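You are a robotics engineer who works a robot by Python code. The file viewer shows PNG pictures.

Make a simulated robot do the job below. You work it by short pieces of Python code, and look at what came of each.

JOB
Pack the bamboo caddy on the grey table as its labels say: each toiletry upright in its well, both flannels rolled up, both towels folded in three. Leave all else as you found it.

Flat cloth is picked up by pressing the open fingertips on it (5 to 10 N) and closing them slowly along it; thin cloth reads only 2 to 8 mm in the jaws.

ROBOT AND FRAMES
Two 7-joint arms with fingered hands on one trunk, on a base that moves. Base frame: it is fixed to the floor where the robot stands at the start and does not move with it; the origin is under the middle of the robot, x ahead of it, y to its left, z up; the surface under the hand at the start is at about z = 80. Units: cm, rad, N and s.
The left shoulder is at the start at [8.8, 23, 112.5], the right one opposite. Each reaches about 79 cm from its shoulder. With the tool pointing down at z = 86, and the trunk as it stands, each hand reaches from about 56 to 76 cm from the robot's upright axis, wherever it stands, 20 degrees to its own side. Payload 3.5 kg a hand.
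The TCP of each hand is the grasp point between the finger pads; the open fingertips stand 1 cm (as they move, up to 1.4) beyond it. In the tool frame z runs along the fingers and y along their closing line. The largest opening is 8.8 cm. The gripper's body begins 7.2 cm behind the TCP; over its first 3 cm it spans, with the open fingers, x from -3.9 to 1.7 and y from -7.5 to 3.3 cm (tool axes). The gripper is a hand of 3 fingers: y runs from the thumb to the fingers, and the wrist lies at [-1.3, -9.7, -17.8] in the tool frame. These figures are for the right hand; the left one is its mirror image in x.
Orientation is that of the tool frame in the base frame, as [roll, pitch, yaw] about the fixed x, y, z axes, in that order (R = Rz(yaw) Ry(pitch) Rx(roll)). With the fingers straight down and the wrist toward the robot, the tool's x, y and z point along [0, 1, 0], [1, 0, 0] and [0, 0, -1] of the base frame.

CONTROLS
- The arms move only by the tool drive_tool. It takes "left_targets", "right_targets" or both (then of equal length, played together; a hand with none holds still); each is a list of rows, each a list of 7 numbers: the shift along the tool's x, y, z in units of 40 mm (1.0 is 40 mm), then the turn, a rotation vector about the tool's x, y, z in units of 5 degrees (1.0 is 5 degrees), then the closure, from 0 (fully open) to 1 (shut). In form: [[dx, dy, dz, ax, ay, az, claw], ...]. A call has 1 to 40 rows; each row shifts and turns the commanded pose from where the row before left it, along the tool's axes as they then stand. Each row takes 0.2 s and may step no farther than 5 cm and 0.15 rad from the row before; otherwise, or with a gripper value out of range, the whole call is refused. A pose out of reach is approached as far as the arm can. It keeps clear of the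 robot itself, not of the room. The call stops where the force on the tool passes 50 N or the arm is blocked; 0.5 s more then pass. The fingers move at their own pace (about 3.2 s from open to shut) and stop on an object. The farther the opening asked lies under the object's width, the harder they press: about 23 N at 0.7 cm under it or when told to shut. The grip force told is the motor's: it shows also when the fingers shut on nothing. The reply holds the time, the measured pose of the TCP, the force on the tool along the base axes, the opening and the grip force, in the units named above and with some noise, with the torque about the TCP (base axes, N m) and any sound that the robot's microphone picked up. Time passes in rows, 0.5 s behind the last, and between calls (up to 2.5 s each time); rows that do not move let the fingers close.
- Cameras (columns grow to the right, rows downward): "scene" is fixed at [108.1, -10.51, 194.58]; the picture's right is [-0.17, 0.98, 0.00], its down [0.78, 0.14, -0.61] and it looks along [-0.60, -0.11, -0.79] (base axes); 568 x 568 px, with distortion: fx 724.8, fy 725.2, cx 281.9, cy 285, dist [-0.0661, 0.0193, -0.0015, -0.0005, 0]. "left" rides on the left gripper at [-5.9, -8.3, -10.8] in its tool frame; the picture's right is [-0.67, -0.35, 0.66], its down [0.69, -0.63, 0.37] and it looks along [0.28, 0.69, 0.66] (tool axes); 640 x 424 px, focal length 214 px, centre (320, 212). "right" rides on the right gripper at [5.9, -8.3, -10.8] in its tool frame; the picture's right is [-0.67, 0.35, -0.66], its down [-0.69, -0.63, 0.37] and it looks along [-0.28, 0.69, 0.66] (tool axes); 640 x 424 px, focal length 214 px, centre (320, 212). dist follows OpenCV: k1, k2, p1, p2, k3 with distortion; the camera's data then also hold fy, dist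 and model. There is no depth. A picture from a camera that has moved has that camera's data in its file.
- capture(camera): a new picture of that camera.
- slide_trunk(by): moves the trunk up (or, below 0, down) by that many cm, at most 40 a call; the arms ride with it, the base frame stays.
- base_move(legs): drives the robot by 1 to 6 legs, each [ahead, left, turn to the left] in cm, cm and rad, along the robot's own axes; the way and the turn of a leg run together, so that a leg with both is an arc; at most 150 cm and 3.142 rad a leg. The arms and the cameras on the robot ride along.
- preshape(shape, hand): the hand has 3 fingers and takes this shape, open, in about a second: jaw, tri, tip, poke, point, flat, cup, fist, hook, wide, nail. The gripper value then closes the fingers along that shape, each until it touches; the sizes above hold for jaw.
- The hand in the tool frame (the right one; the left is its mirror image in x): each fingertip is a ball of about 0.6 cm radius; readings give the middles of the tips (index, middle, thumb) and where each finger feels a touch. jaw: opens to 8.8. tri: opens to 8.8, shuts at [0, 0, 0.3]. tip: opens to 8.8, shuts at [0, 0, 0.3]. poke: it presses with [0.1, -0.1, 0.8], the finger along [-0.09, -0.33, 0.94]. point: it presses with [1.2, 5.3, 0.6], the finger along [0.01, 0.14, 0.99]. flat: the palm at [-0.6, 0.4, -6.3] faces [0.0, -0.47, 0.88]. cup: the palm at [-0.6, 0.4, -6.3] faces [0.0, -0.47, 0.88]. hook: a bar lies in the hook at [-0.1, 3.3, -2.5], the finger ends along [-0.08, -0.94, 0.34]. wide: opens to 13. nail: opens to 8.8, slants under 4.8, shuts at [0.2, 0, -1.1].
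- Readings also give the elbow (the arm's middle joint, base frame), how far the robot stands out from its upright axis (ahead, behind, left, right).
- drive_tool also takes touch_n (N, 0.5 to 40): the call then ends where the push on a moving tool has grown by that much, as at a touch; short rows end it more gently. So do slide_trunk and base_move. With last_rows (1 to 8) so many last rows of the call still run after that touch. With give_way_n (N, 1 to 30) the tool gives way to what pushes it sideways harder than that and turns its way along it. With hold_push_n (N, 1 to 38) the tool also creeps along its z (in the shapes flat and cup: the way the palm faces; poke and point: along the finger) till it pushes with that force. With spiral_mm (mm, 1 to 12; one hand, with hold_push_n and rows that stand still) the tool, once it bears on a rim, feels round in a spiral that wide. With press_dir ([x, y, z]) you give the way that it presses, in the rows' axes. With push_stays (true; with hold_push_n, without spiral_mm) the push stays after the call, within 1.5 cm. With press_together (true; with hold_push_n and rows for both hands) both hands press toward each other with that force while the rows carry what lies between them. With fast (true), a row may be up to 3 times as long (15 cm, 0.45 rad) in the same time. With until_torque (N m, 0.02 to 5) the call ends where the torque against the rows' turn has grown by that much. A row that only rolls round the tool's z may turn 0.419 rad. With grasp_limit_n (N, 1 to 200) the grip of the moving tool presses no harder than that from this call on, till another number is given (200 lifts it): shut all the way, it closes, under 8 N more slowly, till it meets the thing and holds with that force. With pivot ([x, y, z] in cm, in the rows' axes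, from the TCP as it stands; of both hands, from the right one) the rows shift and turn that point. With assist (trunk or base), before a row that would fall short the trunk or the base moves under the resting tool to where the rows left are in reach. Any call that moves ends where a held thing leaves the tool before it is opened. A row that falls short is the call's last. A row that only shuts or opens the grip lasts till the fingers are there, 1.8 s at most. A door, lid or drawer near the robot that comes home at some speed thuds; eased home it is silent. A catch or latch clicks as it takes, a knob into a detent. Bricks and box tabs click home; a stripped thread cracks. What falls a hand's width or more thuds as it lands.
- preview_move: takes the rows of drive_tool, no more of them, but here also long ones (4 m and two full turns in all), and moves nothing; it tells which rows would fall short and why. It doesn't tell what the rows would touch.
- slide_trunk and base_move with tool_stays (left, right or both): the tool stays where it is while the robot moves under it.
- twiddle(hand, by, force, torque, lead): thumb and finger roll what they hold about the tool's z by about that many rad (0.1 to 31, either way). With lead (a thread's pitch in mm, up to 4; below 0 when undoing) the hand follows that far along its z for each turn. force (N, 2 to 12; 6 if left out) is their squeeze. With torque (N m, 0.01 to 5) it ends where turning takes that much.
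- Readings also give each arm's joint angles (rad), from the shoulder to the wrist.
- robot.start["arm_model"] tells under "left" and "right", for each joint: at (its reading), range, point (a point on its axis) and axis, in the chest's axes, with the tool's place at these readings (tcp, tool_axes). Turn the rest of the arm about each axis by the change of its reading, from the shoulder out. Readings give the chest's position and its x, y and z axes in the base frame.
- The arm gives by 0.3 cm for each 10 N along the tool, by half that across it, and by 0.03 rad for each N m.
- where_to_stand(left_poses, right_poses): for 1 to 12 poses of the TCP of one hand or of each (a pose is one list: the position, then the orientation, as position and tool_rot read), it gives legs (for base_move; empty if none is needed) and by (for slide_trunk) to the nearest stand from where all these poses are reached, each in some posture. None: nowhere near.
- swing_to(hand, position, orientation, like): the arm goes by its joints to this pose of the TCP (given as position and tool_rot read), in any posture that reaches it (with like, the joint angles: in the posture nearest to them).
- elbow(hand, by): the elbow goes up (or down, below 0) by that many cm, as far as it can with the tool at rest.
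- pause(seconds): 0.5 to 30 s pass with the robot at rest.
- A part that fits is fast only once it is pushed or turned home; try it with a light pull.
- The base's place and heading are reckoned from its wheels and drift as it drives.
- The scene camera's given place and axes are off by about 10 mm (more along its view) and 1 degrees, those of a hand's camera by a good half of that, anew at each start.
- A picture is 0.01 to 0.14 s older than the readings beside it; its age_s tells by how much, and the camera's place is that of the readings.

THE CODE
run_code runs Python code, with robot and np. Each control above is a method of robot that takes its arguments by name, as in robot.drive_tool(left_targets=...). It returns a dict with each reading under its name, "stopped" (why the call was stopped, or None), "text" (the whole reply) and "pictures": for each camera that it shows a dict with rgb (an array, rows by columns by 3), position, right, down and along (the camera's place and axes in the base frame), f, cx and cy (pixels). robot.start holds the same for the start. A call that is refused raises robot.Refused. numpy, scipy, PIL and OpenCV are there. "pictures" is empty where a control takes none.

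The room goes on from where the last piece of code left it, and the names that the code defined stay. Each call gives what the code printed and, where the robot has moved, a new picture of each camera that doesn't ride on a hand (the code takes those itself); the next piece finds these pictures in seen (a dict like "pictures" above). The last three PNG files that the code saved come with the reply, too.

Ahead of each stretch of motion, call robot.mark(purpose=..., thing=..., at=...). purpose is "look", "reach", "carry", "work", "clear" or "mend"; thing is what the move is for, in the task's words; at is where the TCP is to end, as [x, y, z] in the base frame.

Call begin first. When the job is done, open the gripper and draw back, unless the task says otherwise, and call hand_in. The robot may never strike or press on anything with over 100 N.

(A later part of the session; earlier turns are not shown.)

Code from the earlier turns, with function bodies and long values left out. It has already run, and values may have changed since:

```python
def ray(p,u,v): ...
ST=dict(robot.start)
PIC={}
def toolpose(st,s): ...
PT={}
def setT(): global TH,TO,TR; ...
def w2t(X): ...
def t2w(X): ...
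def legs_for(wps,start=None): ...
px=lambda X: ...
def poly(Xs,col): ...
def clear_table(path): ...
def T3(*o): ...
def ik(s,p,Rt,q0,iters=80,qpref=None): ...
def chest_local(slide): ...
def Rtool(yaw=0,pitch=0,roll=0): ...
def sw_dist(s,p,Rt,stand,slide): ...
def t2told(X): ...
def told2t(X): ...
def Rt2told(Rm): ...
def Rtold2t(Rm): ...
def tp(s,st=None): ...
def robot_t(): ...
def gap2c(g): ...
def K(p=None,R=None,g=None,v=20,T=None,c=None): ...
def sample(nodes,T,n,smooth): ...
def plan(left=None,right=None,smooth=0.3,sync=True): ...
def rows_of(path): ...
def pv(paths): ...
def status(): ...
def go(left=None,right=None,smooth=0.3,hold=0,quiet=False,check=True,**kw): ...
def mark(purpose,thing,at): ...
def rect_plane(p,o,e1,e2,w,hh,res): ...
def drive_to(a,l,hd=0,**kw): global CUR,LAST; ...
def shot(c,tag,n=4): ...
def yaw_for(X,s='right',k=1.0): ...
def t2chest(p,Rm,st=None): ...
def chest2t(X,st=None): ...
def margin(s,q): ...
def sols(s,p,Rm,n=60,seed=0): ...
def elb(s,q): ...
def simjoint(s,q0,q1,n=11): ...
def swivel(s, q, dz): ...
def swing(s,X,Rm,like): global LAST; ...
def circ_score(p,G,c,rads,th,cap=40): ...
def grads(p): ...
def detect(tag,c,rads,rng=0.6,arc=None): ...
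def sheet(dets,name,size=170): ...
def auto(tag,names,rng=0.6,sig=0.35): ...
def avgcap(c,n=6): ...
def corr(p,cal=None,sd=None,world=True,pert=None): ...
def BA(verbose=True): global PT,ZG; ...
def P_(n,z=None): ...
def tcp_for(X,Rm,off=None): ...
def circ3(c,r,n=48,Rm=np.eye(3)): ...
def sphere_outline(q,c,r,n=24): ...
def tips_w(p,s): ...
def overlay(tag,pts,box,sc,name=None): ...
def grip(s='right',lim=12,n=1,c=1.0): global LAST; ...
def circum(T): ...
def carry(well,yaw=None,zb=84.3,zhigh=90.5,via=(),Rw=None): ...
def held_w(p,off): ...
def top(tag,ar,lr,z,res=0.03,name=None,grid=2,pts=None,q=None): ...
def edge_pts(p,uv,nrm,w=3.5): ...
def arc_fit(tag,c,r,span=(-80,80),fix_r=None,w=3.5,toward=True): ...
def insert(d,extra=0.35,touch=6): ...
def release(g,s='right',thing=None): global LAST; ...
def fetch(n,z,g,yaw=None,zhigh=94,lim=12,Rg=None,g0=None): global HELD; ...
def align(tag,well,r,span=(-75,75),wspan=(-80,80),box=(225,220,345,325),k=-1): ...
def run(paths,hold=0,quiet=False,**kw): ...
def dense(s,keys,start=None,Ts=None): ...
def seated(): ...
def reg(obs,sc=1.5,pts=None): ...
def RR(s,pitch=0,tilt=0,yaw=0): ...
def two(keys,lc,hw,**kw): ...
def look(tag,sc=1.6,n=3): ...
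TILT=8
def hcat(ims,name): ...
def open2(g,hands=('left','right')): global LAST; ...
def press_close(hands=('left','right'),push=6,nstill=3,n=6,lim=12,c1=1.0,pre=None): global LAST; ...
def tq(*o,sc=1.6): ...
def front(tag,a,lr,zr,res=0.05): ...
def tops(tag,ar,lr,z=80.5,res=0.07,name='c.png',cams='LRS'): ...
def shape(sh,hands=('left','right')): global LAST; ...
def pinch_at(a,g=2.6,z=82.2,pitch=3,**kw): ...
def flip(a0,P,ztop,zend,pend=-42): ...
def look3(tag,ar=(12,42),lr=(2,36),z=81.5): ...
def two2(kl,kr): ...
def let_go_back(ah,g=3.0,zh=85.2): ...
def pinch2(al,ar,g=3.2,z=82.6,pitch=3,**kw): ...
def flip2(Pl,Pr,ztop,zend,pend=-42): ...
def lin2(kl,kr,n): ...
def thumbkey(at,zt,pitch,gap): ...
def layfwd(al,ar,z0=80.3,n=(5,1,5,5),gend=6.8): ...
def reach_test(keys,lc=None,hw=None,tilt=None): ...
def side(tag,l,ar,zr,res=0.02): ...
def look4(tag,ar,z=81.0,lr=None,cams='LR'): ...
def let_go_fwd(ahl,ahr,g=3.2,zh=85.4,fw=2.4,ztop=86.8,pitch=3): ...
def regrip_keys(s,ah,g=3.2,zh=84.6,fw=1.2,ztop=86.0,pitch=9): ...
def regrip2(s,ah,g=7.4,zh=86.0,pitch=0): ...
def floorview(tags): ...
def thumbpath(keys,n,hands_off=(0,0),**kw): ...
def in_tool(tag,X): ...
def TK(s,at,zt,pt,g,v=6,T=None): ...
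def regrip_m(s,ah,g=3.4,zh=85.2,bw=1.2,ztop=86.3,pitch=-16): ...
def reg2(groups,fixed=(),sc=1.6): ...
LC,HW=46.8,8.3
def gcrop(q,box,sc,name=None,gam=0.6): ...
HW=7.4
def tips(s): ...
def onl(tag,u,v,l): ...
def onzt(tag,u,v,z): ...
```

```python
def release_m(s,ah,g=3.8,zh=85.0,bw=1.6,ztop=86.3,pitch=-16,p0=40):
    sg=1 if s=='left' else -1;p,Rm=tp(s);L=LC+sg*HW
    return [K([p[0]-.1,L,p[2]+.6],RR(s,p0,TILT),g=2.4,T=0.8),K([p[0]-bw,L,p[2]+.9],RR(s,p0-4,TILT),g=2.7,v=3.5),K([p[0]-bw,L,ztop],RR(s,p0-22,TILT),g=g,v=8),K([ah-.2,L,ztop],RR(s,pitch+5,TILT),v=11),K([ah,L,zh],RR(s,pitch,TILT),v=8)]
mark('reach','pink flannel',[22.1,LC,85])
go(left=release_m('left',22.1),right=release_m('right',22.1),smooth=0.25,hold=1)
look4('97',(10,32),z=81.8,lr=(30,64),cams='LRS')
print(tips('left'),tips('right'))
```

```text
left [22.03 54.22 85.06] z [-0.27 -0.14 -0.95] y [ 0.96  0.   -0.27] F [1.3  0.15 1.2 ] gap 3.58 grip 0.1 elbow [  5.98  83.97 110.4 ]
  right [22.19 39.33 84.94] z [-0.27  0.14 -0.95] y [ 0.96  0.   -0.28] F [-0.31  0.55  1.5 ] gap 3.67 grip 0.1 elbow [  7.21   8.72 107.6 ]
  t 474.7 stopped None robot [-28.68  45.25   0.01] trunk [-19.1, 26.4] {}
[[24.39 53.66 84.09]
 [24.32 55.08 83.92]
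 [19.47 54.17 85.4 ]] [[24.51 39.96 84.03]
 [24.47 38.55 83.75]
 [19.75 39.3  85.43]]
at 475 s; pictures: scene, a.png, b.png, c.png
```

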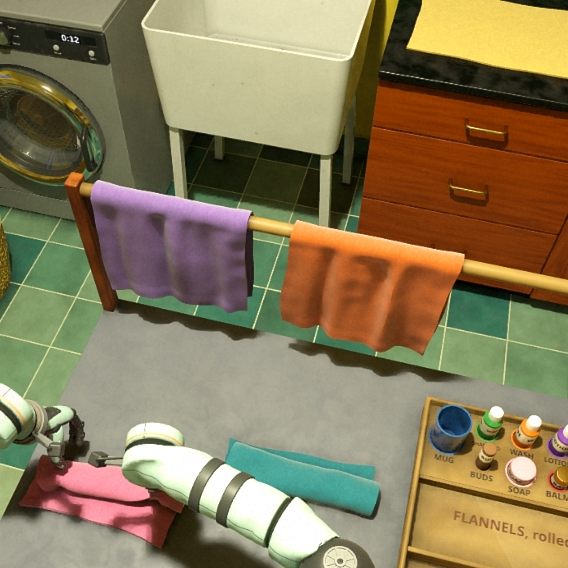

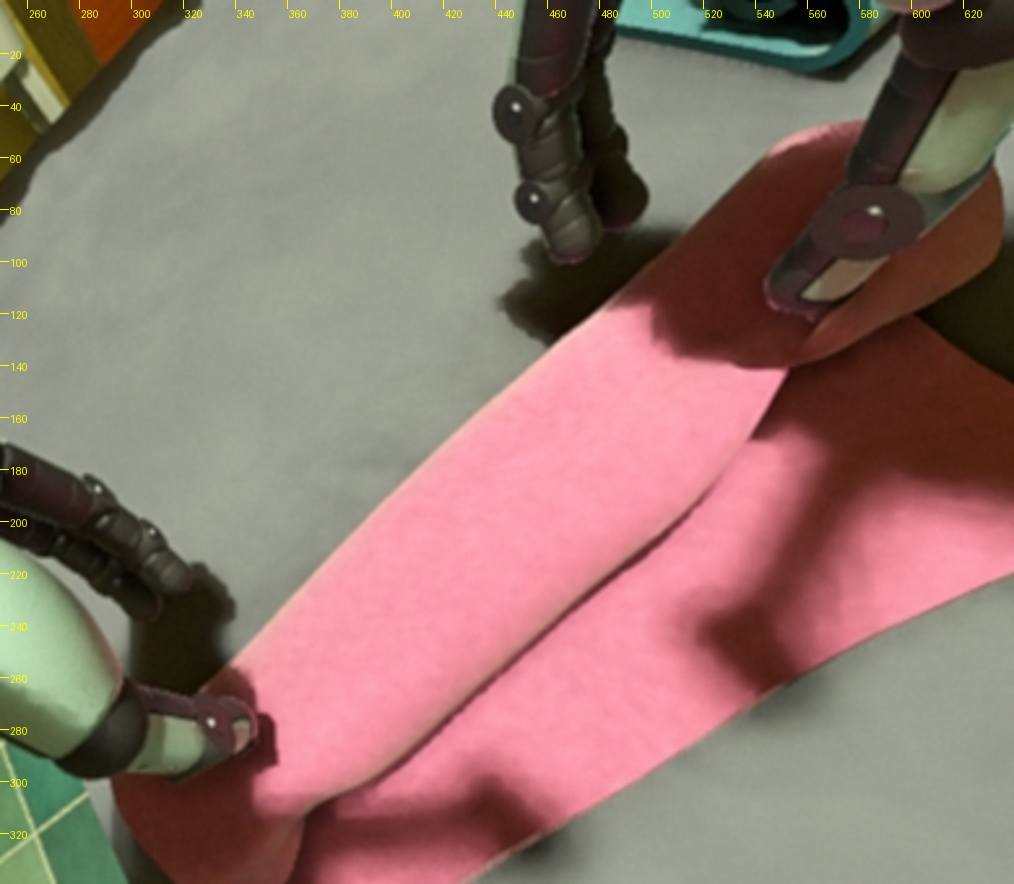

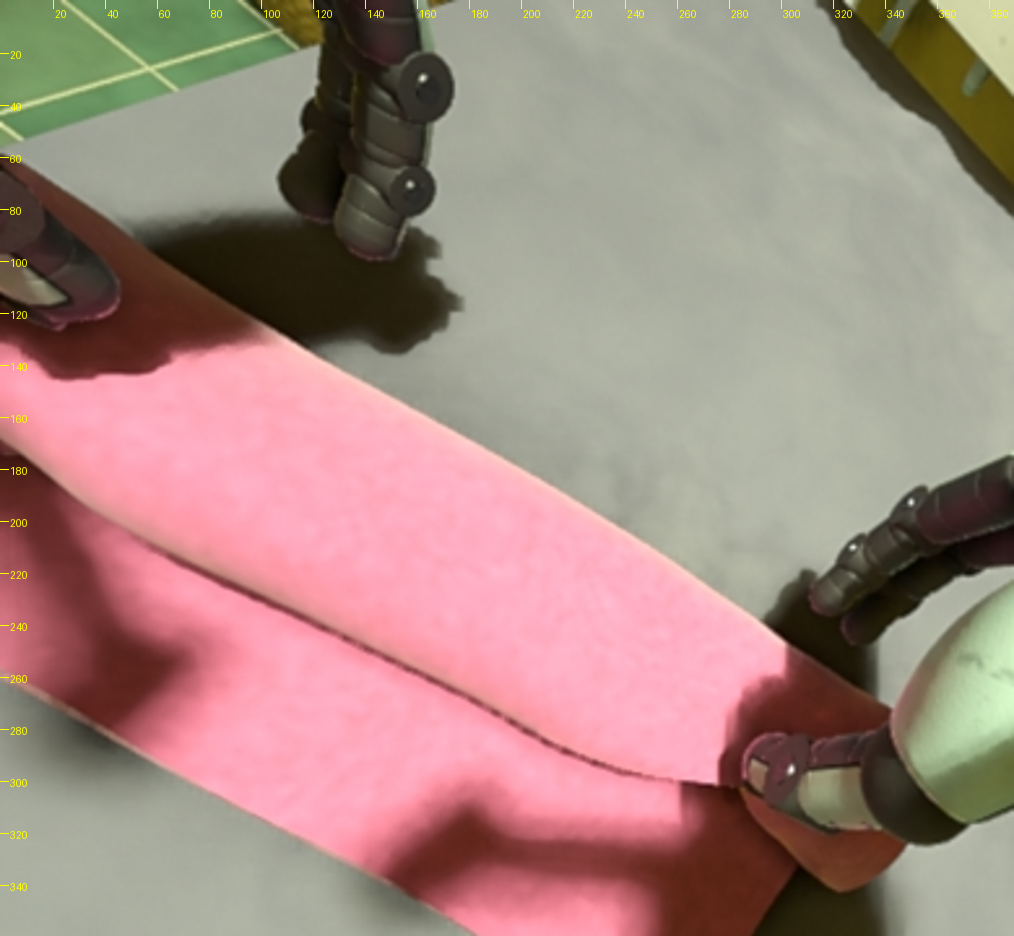

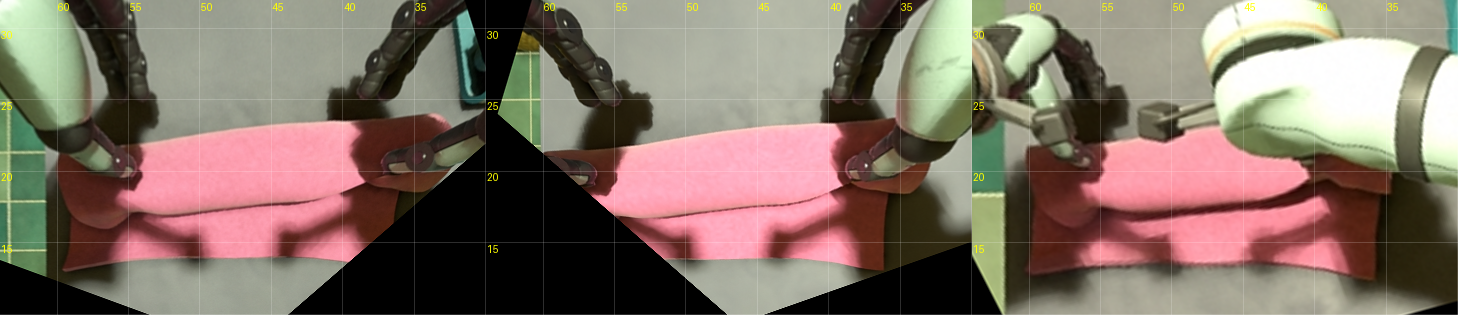

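```python
mark('reach','pink flannel',[21.2,LC,81.5])
go(**two2([(20.65,84.2,-16,3.9,3.5),(20.65,82.5,-16,3.9,3)],[(22.15,84.2,-16,3.9,3.5),(22.15,82.5,-16,3.9,3)]),smooth=0.2,quiet=True)
press_close(nstill=5,n=7,lim=15)
look4('98',(10,32),z=81.8,lr=(30,64),cams='LRS')
print(ST['left_fingertips'],ST['right_fingertips'])
```

```text
left [20.34 54.   81.68] z [-0.28 -0.14 -0.95] y [ 0.96  0.   -0.28] F [ 1.66 -0.69  7.3 ] gap 1.09 grip 15.3 elbow [  5.8   83.84 108.3 ]
  right [21.73 39.54 81.5 ] z [-0.28  0.14 -0.95] y [ 0.96 -0.   -0.28] F [0.43 0.39 7.8 ] gap 1.26 grip 15.5 elbow [  7.12   9.21 105.4 ]
  t 482.3 stopped None robot [-28.68  45.25   0.01] trunk [-19.1, 26.4] {'left_mean force': [-0.85, 0.2, 4.44], 'right_mean force': [-0.14, -0.11, 4.41]}
[[-0.54, 0.74, 0.22], [0.99, 1.01, 0.16], [-0.09, -0.85, 0.1]] [[0.41, 0.88, 0.13], [-1.01, 1.03, 0.19], [0.11, -1.02, 0.12]]
at 482 s; pictures: scene, a.png, b.png, c.png
```

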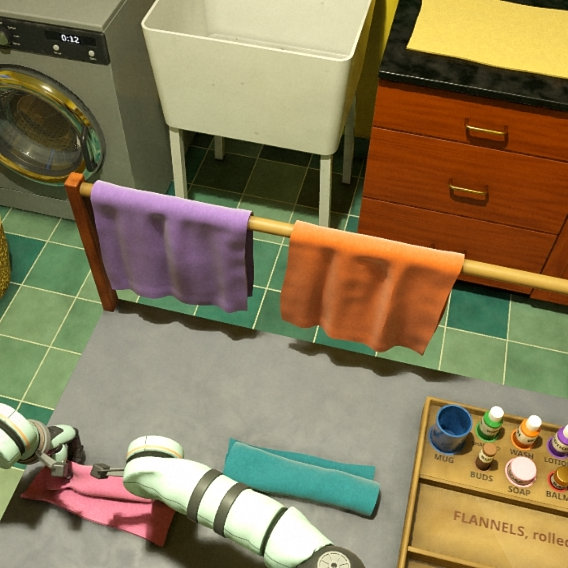

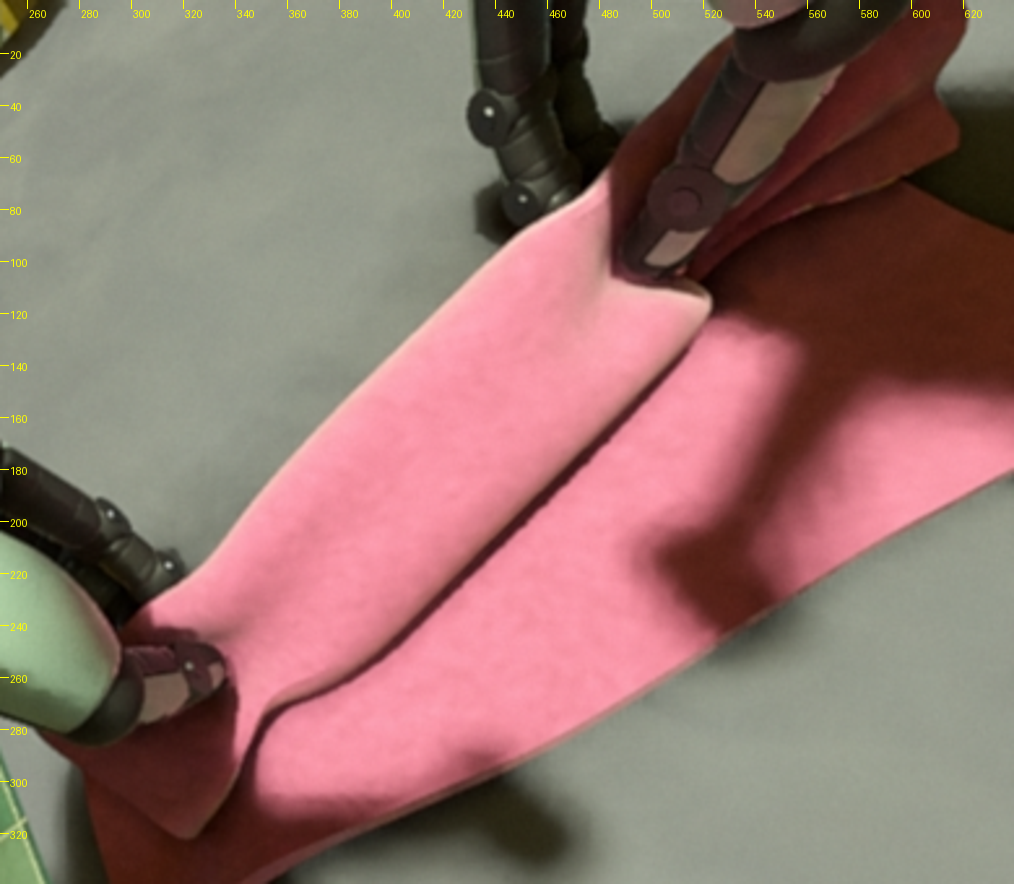

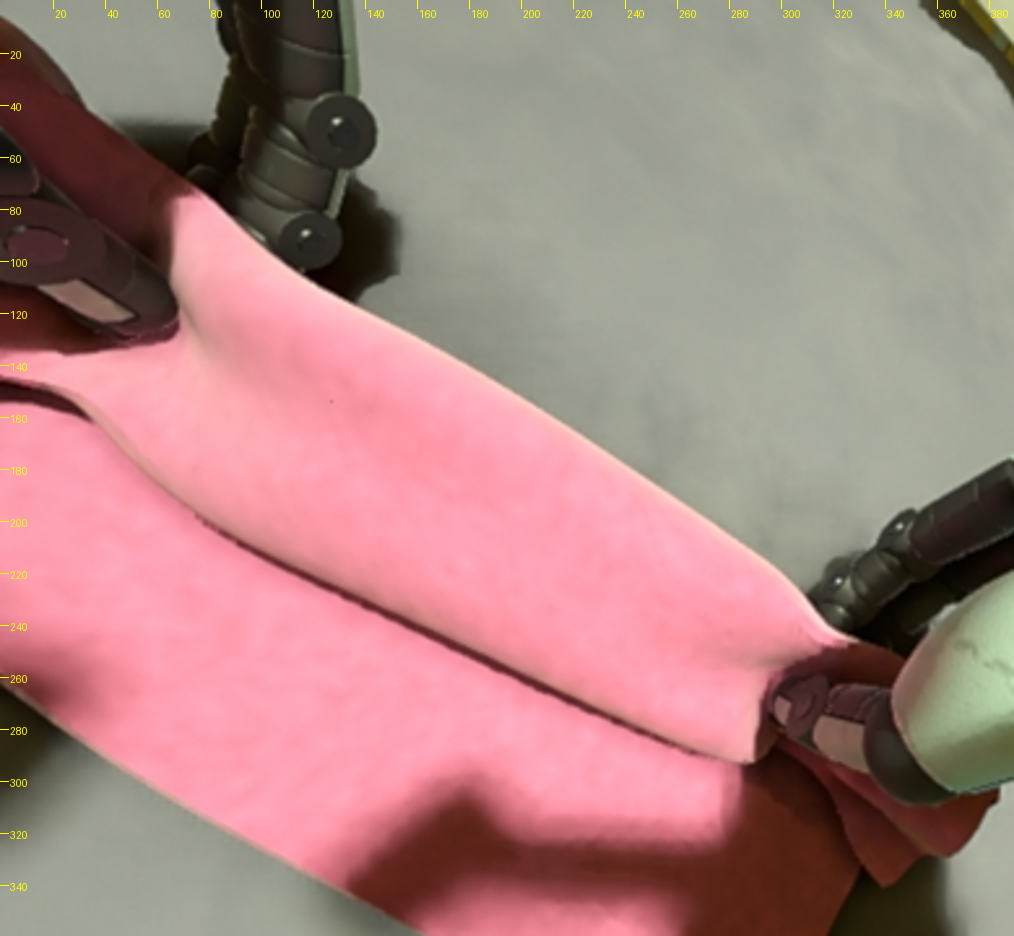

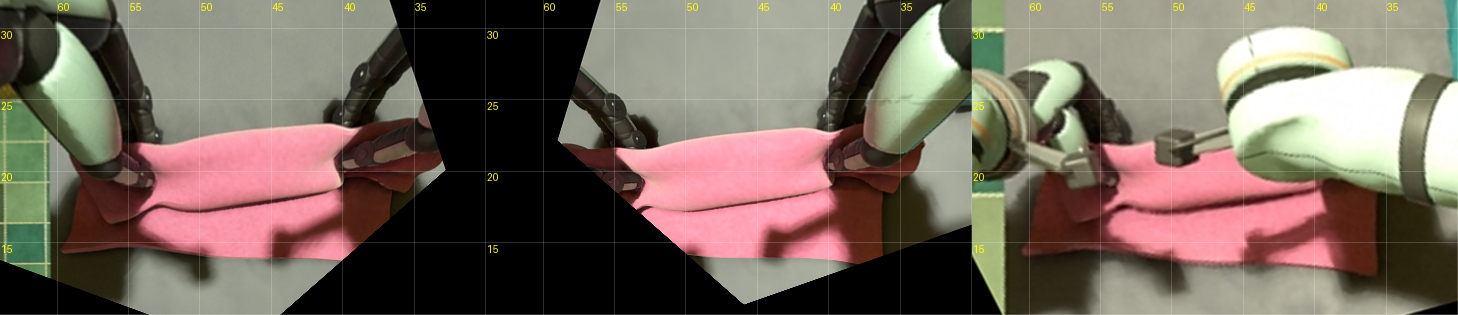

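```python
mark('carry','pink flannel',[21,LC,94])
go(**two2([(19.8,84.2,-6,0,4),(19.2,87,4,0,6),(21,94,8,0,9)],[(20.8,84.2,-6,0,4),(19.8,87,4,0,6),(21,94,8,0,9)]),smooth=0.3,hold=1)
look('99',n=6)
gcrop(PIC['S99'],(0,360,240,560),4.5,'c.png',gam=0.8)
gcrop(PIC['L99'],(200,0,640,424),2.2,'a.png',0.7);gcrop(PIC['R99'],(0,0,440,424),2.2,'b.png',0.7)
```

```text
left [21.   54.26 93.76] z [ 0.14 -0.14 -0.98] y [ 0.99 -0.    0.14] F [-1.48 -1.31  0.4 ] gap 0.7 grip 14.8 elbow [  4.53  86.14 113.8 ]
  right [21.05 39.36 93.88] z [ 0.14  0.14 -0.98] y [ 0.99 -0.    0.14] F [-0.35  1.26  0.5 ] gap 0.95 grip 6.6 elbow [  6.64   6.97 110.7 ]
  t 485.3 stopped None robot [-28.69  45.25   0.01] trunk [-19.1, 26.4] {}
at 486 s; pictures: scene, c.png, a.png, b.png
```

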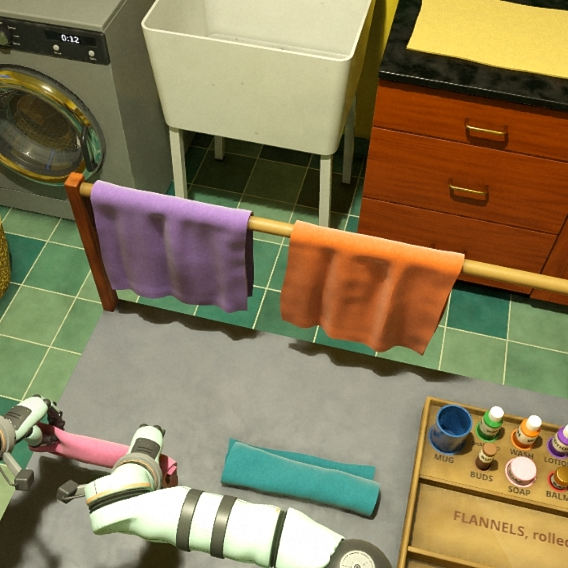

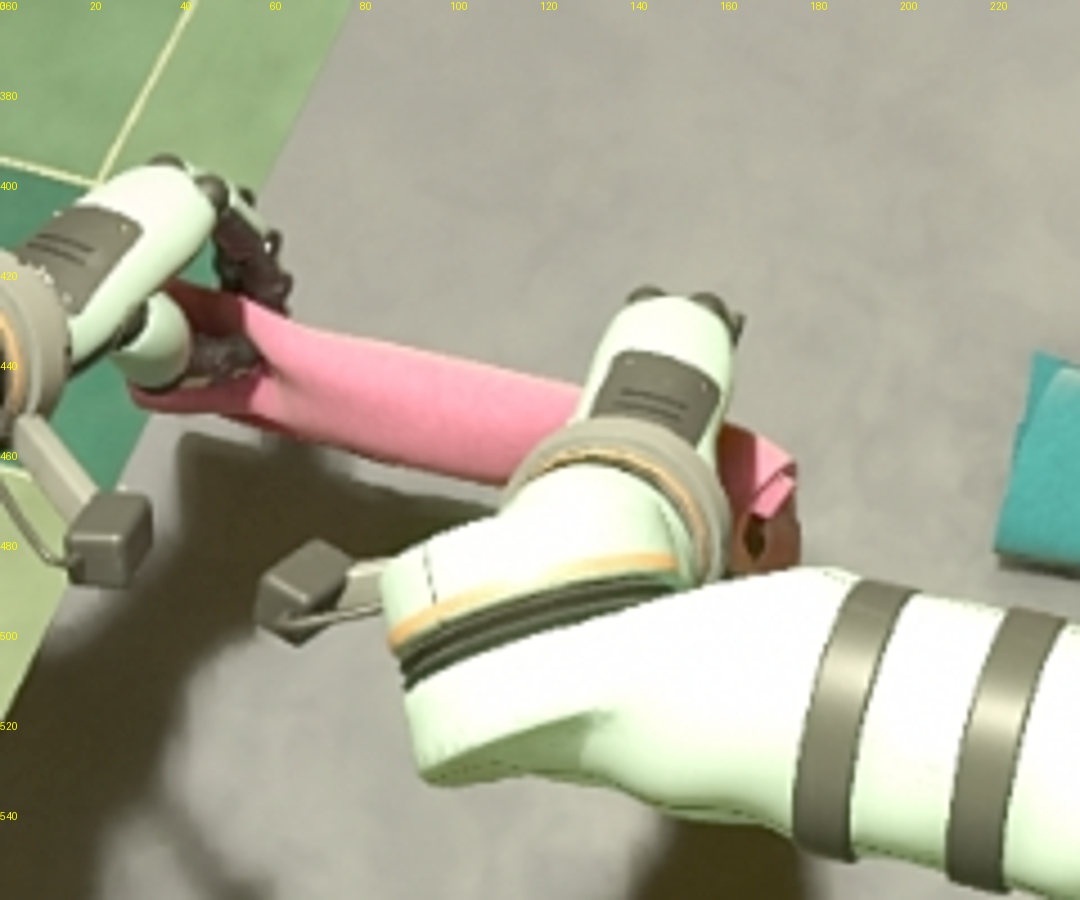

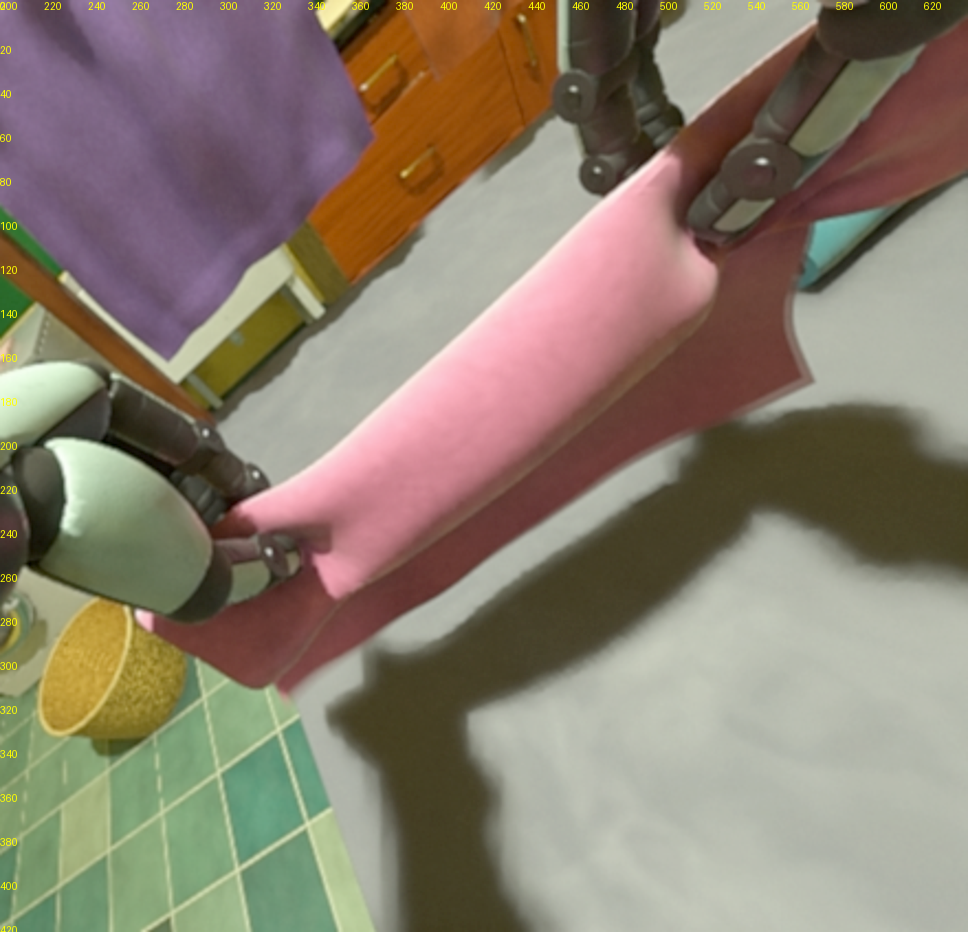

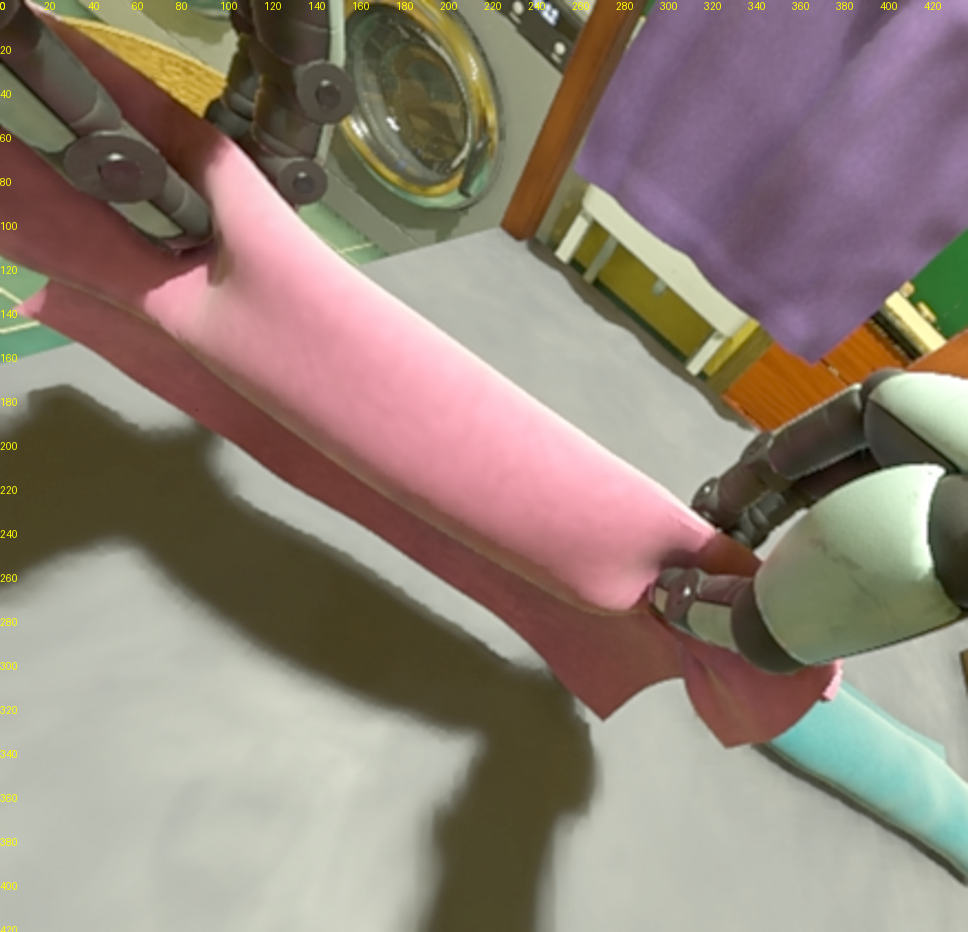

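```python
print('tail R',tq(('L99',566,170),('R99',273,326),sc=1))
print('tail L',tq(('L99',327,316),('R99',8,138),sc=1))
print('bump R',tq(('L99',521,125),('R99',282,276),sc=1))
print('bump L',tq(('L99',350,271),('R99',68,133),sc=1))
print('end L',tq(('L99',315,312),('R99',0,115),sc=1))
hcat([front('L99',20.5,(32,62),(82,98),0.04),front('R99',20.5,(32,62),(82,98),0.04)],'c.png')
print(PT)
```

```text
tail R (array([20.3 , 36.53, 84.35]), [0.03, 0.03])
tail L (array([20.94, 59.63, 85.65]), [0.3, 0.3])
bump R (array([19.75, 40.33, 92.45]), [0.16, 0.16])
bump L (array([19.45, 53.61, 91.87]), [0.02, 0.02])
end L (array([20.94, 59.71, 87.46]), [0.28, 0.28])
{'mug2': array([ 53.14, -38.86,  88.55]), 'soap': array([ 47.52, -25.42,  83.93]), 'wash': array([ 44.87, -15.87,  88.97]), 'lotion': array([ 51.94, -14.34,  88.96]), 'shampoo': array([ 59.2 , -27.53,  88.97]), 'buds': array([40.39, -8.18, 87.79]), 'mug1': array([49.31, -3.08, 88.57]), 'balm': array([59.45, -1.66, 84.82]), 'pinkNL': array([ 63.52, -30.42,  80.43]), 'tealNR': array([ 63.52, -26.71,  80.43]), 'wMUG1': array([51.51,  9.54, 82.91]), 'wSHAM': array([49.16, 16.29, 82.93]), 'wWASH': array([49.69, 22.26, 82.93]), 'wLOT': array([50.2 , 28.22, 82.93]), 'wBUDS': array([55.21, 15.57, 82.94]), 'wSOAP': array([55.76, 21.74, 82.92]), 'wBALM': array([56.26, 27.92, 82.93]), 'cadNR': array([45.01,  5.76, 84.38]), 'wMUG2': array([53.66, 34.46, 82.92]), 'cadNL': array([47.94, 39.22, 84.38]), 'cadFR': array([92.6 ,  1.85, 84.38]), 'tealNL': array([66.13, -2.04, 80.43]), 'tealFL': array([91.08, -4.92, 80.43]), 'pinkNR': array([ 61.  , -55.15,  80.43]), 'postR': array([ 33.21, -54.48, 114.02]), 'pinkFL': array([ 88.7 , -33.32,  80.43]), 'pinkFR': array([ 86.1 , -57.98,  80.43]), 'tealFR': array([ 88.5 , -29.48,  80.43]), 'cadFL':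 array([95.67, 35.26, 84.38]), 'postL': array([ 41.43,  40.1 , 114.02])}
at 486 s; pictures: c.png
```

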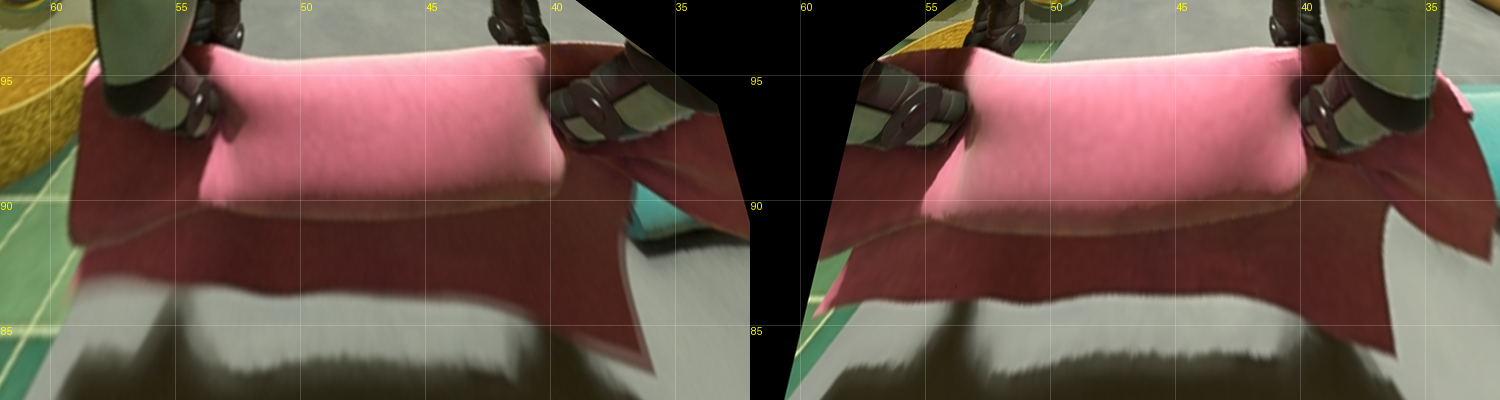

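```python
mark('carry','pink flannel',[22,-17,97])
LC=45.3
go(**two2([(22,97,8,0,6)],[(22,97,8,0,6)]),smooth=0.3,quiet=True)
drive_to(-28.3,-16.9)
look('100',n=6)
```

```text
[[0.01, -62.15, -0.0121]]
  left [ 22.69 -10.03  97.03] z [ 0.14 -0.14 -0.98] y [ 0.99 -0.02  0.14] F [-1.12 -0.52  2.1 ] gap 0.7 grip 14.8 elbow [  6.53  22.13 115.7 ]
  right [ 22.4  -24.8   97.02] z [ 0.14  0.13 -0.98] y [ 0.99 -0.02  0.14] F [-1.    0.42 -0.5 ] gap 0.95 grip 6.8 elbow [  5.85 -56.86 113.2 ]
  t 491.3 stopped None robot [-28.03 -16.79  -0.01] trunk [-19.1, 26.4] {}
at 491 s; pictures: scene, a.png, b.png
```

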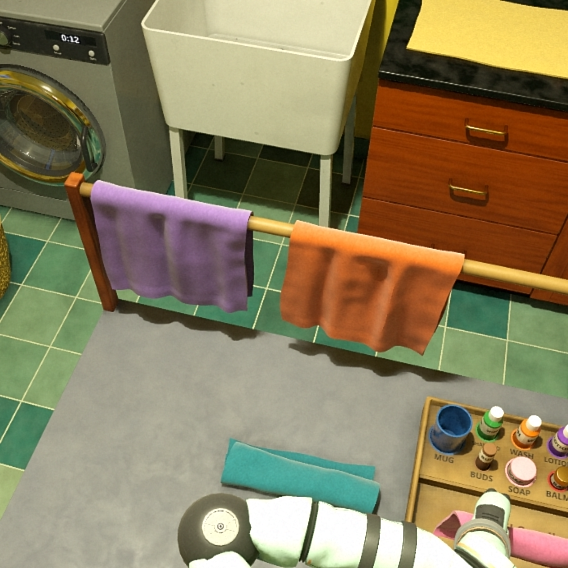

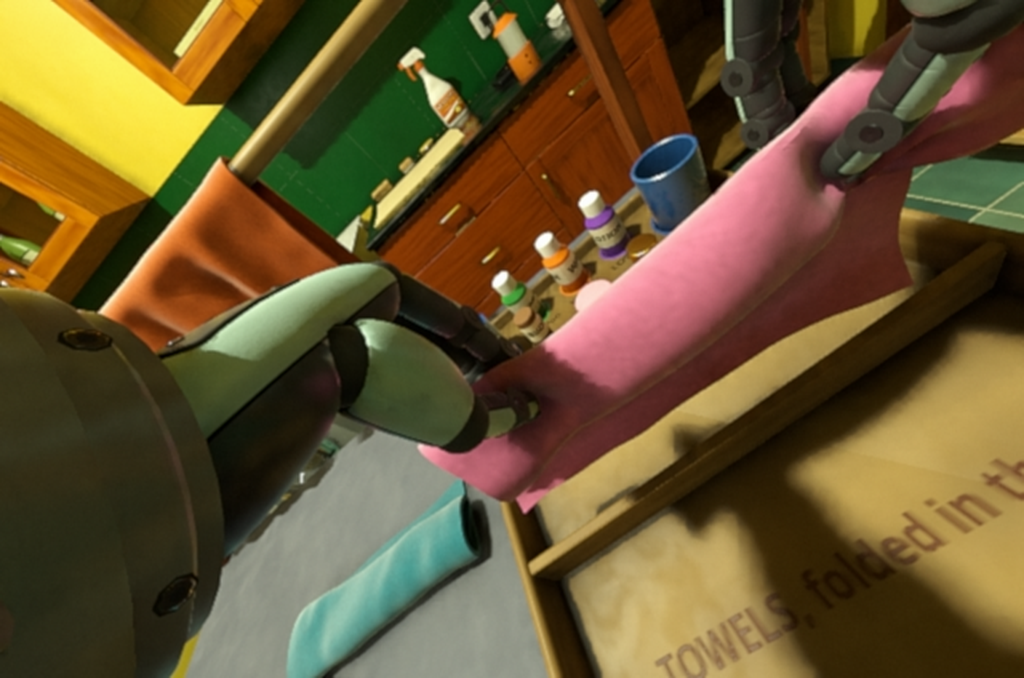

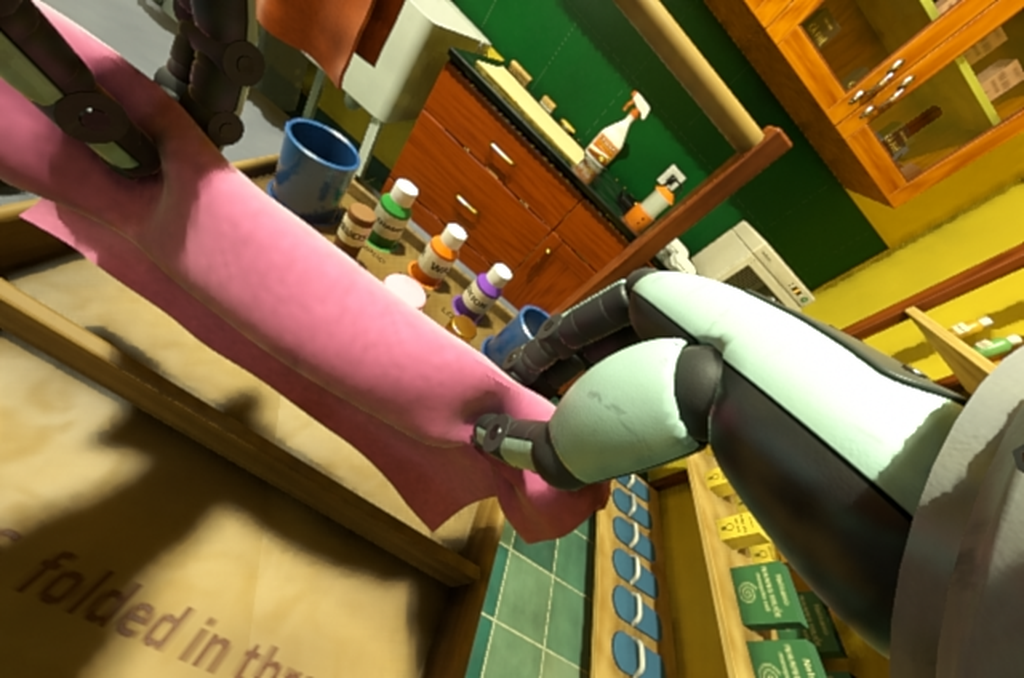

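```python
for k in PT:
    if k.startswith(('w','cad','post')): print(k,np.round(w2t(PT[k]),2))
gcrop(PIC['S100'],(400,380,568,520),6,'c.png',gam=0.9)
gcrop(PIC['L100'],(280,60,480,260),5,'a.png',0.8);gcrop(PIC['R100'],(160,50,360,250),5,'b.png',0.8)
```

```text
wash [45.92 21.79 88.97]
wMUG1 [41.57 -4.11 82.91]
wSHAM [ 44.5  -10.63  82.93]
wWASH [ 44.51 -16.61  82.93]
wLOT [ 44.52 -22.6   82.93]
wBUDS [ 38.41 -10.44  82.94]
wSOAP [ 38.41 -16.64  82.92]
wBALM [ 38.47 -22.84  82.93]
cadNR [47.7   0.24 84.38]
wMUG2 [ 41.64 -29.12  82.92]
cadNL [ 47.76 -33.35  84.38]
cadFR [-0.05 -0.1  84.38]
postR [ 54.1   61.28 114.02]
cadFL [ -0.13 -33.65  84.38]
postL [ 54.32 -33.65 114.02]
at 491 s; pictures: c.png, a.png, b.png
```

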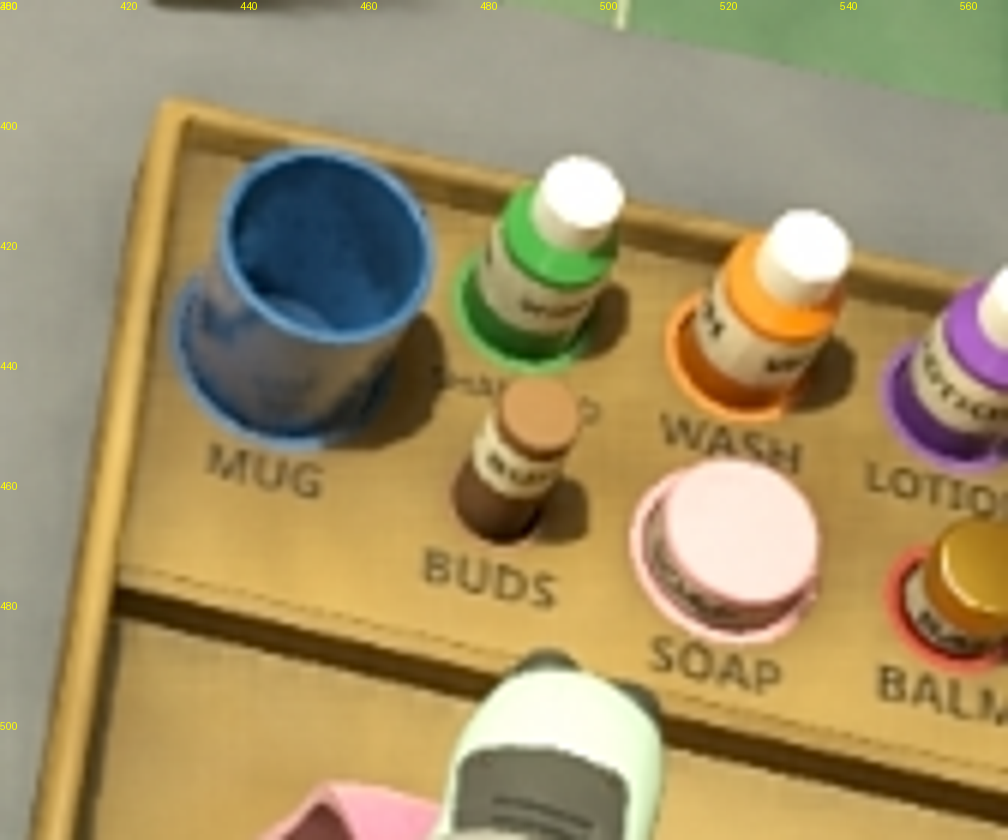

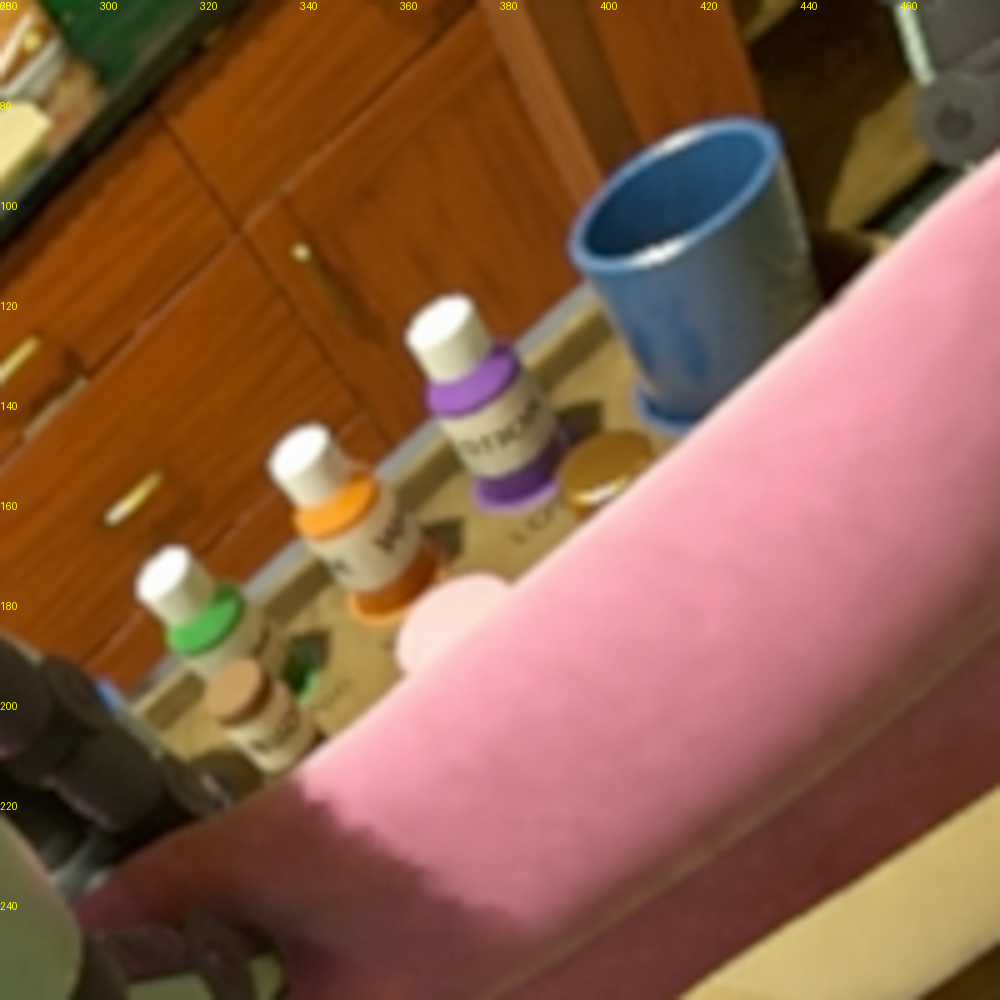

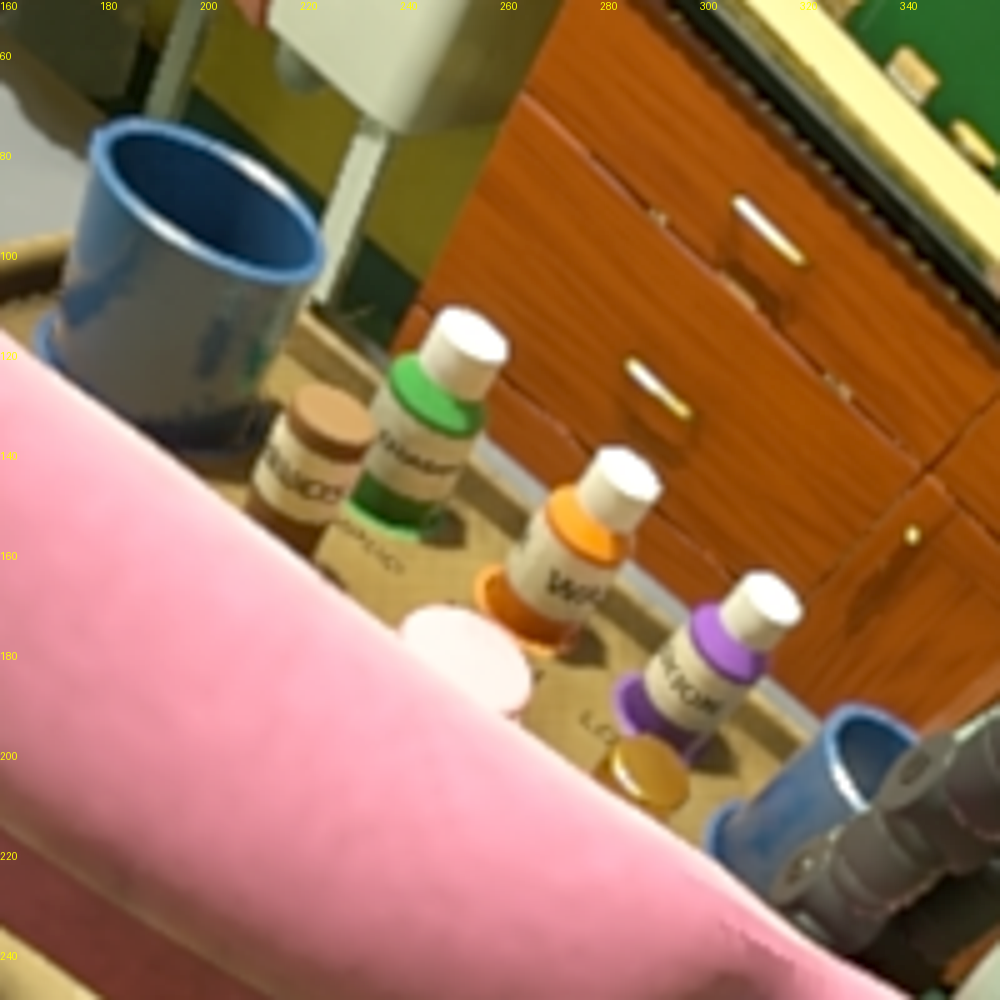

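```python
G=[[('S100',496.2,411.5),('L100',312.1,173.5),('R100',253.7,116.5)],[('S100',534.0,420.7),('L100',339.3,149.3),('R100',284.9,144.1)],[('S100',489.2,448.2),('L100',326.3,196.7),('R100',226.5,132.3)],[('S100',454,420.3),('R100',200.9,89.5),('z',89.8,0.3)]]
reg2(G,fixed=[('L100',[44.52,-22.6,90.1],367.7,123.5),('R100',[44.52,-22.6,90.1],313.1,169.5)],sc=1)
status()
tops('100',(15,40),(-36,3),z=83.6,res=0.06,cams='LR')
```

```text
shift [-0.28 -1.75 -0.02] res [ 0.4 -0.1  0.2  1.8  0.2 -0.4  0.1  0.1  0.1  1.   0.8 -0.3  0.6 -0.3  0.3  1.2 -0.1 -0.3 -0.1  0.2  0.3 -0.3 -0.5  0.4 -0.8  3.  -0.3] robot [-27.91 -15.02  -0.02] [array([ 44.4, -10.4,  90.1]), array([ 44.2, -16.4,  90.2]), array([ 38.3, -10.2,  89. ]), array([41.3, -4. , 89.7])]
  left [22.92 -9.11 97.03] z [ 0.13 -0.14 -0.98] y [ 0.99 -0.04  0.14] F [-1.13 -0.51  2.1 ] gap 0.7 grip 14.8 elbow [  7.3   23.31 115.7 ]
  right [ 22.39 -23.88  97.02] z [ 0.14  0.13 -0.98] y [ 0.99 -0.03  0.14] F [-0.99  0.43 -0.5 ] gap 0.95 grip 6.8 elbow [  5.29 -55.66 113.2 ]
  t 491.3 stopped None robot [-27.91 -15.02  -0.02] trunk [-19.1, 26.4] {}
at 491 s; pictures: c.png
```

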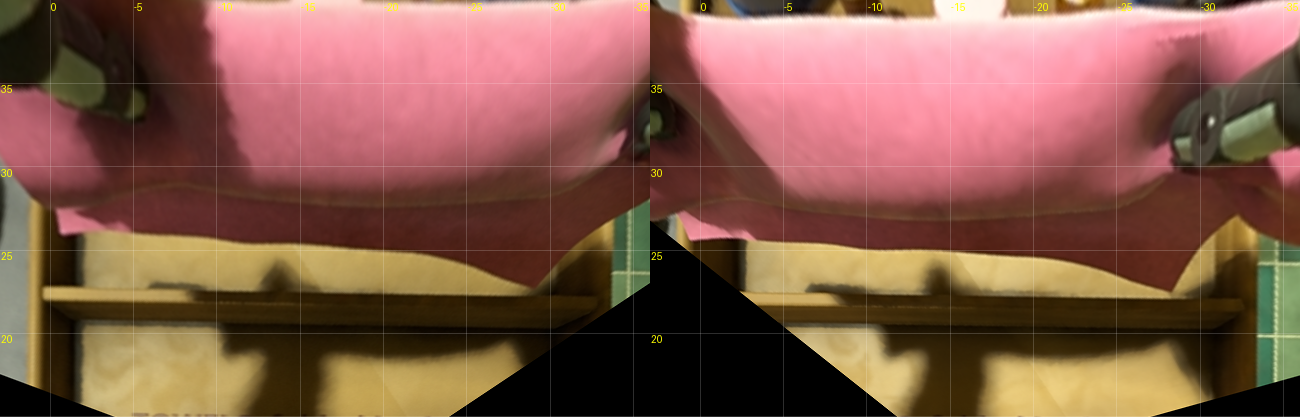

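```python
hcat([gcrop(PIC['L100'],(300,300,380,400),7,None,0.5),gcrop(PIC['L100'],(560,120,640,220),7,None,0.5)],'a.png')
hcat([gcrop(PIC['R100'],(250,310,330,410),7,None,0.5),gcrop(PIC['R100'],(0,120,80,220),7,None,0.5)],'b.png')
shot('scene','S100',8);gcrop(PIC['S100'],(380,470,480,568),8,'c.png',0.8)
```

```text
at 491 s; pictures: a.png, b.png, c.png
```

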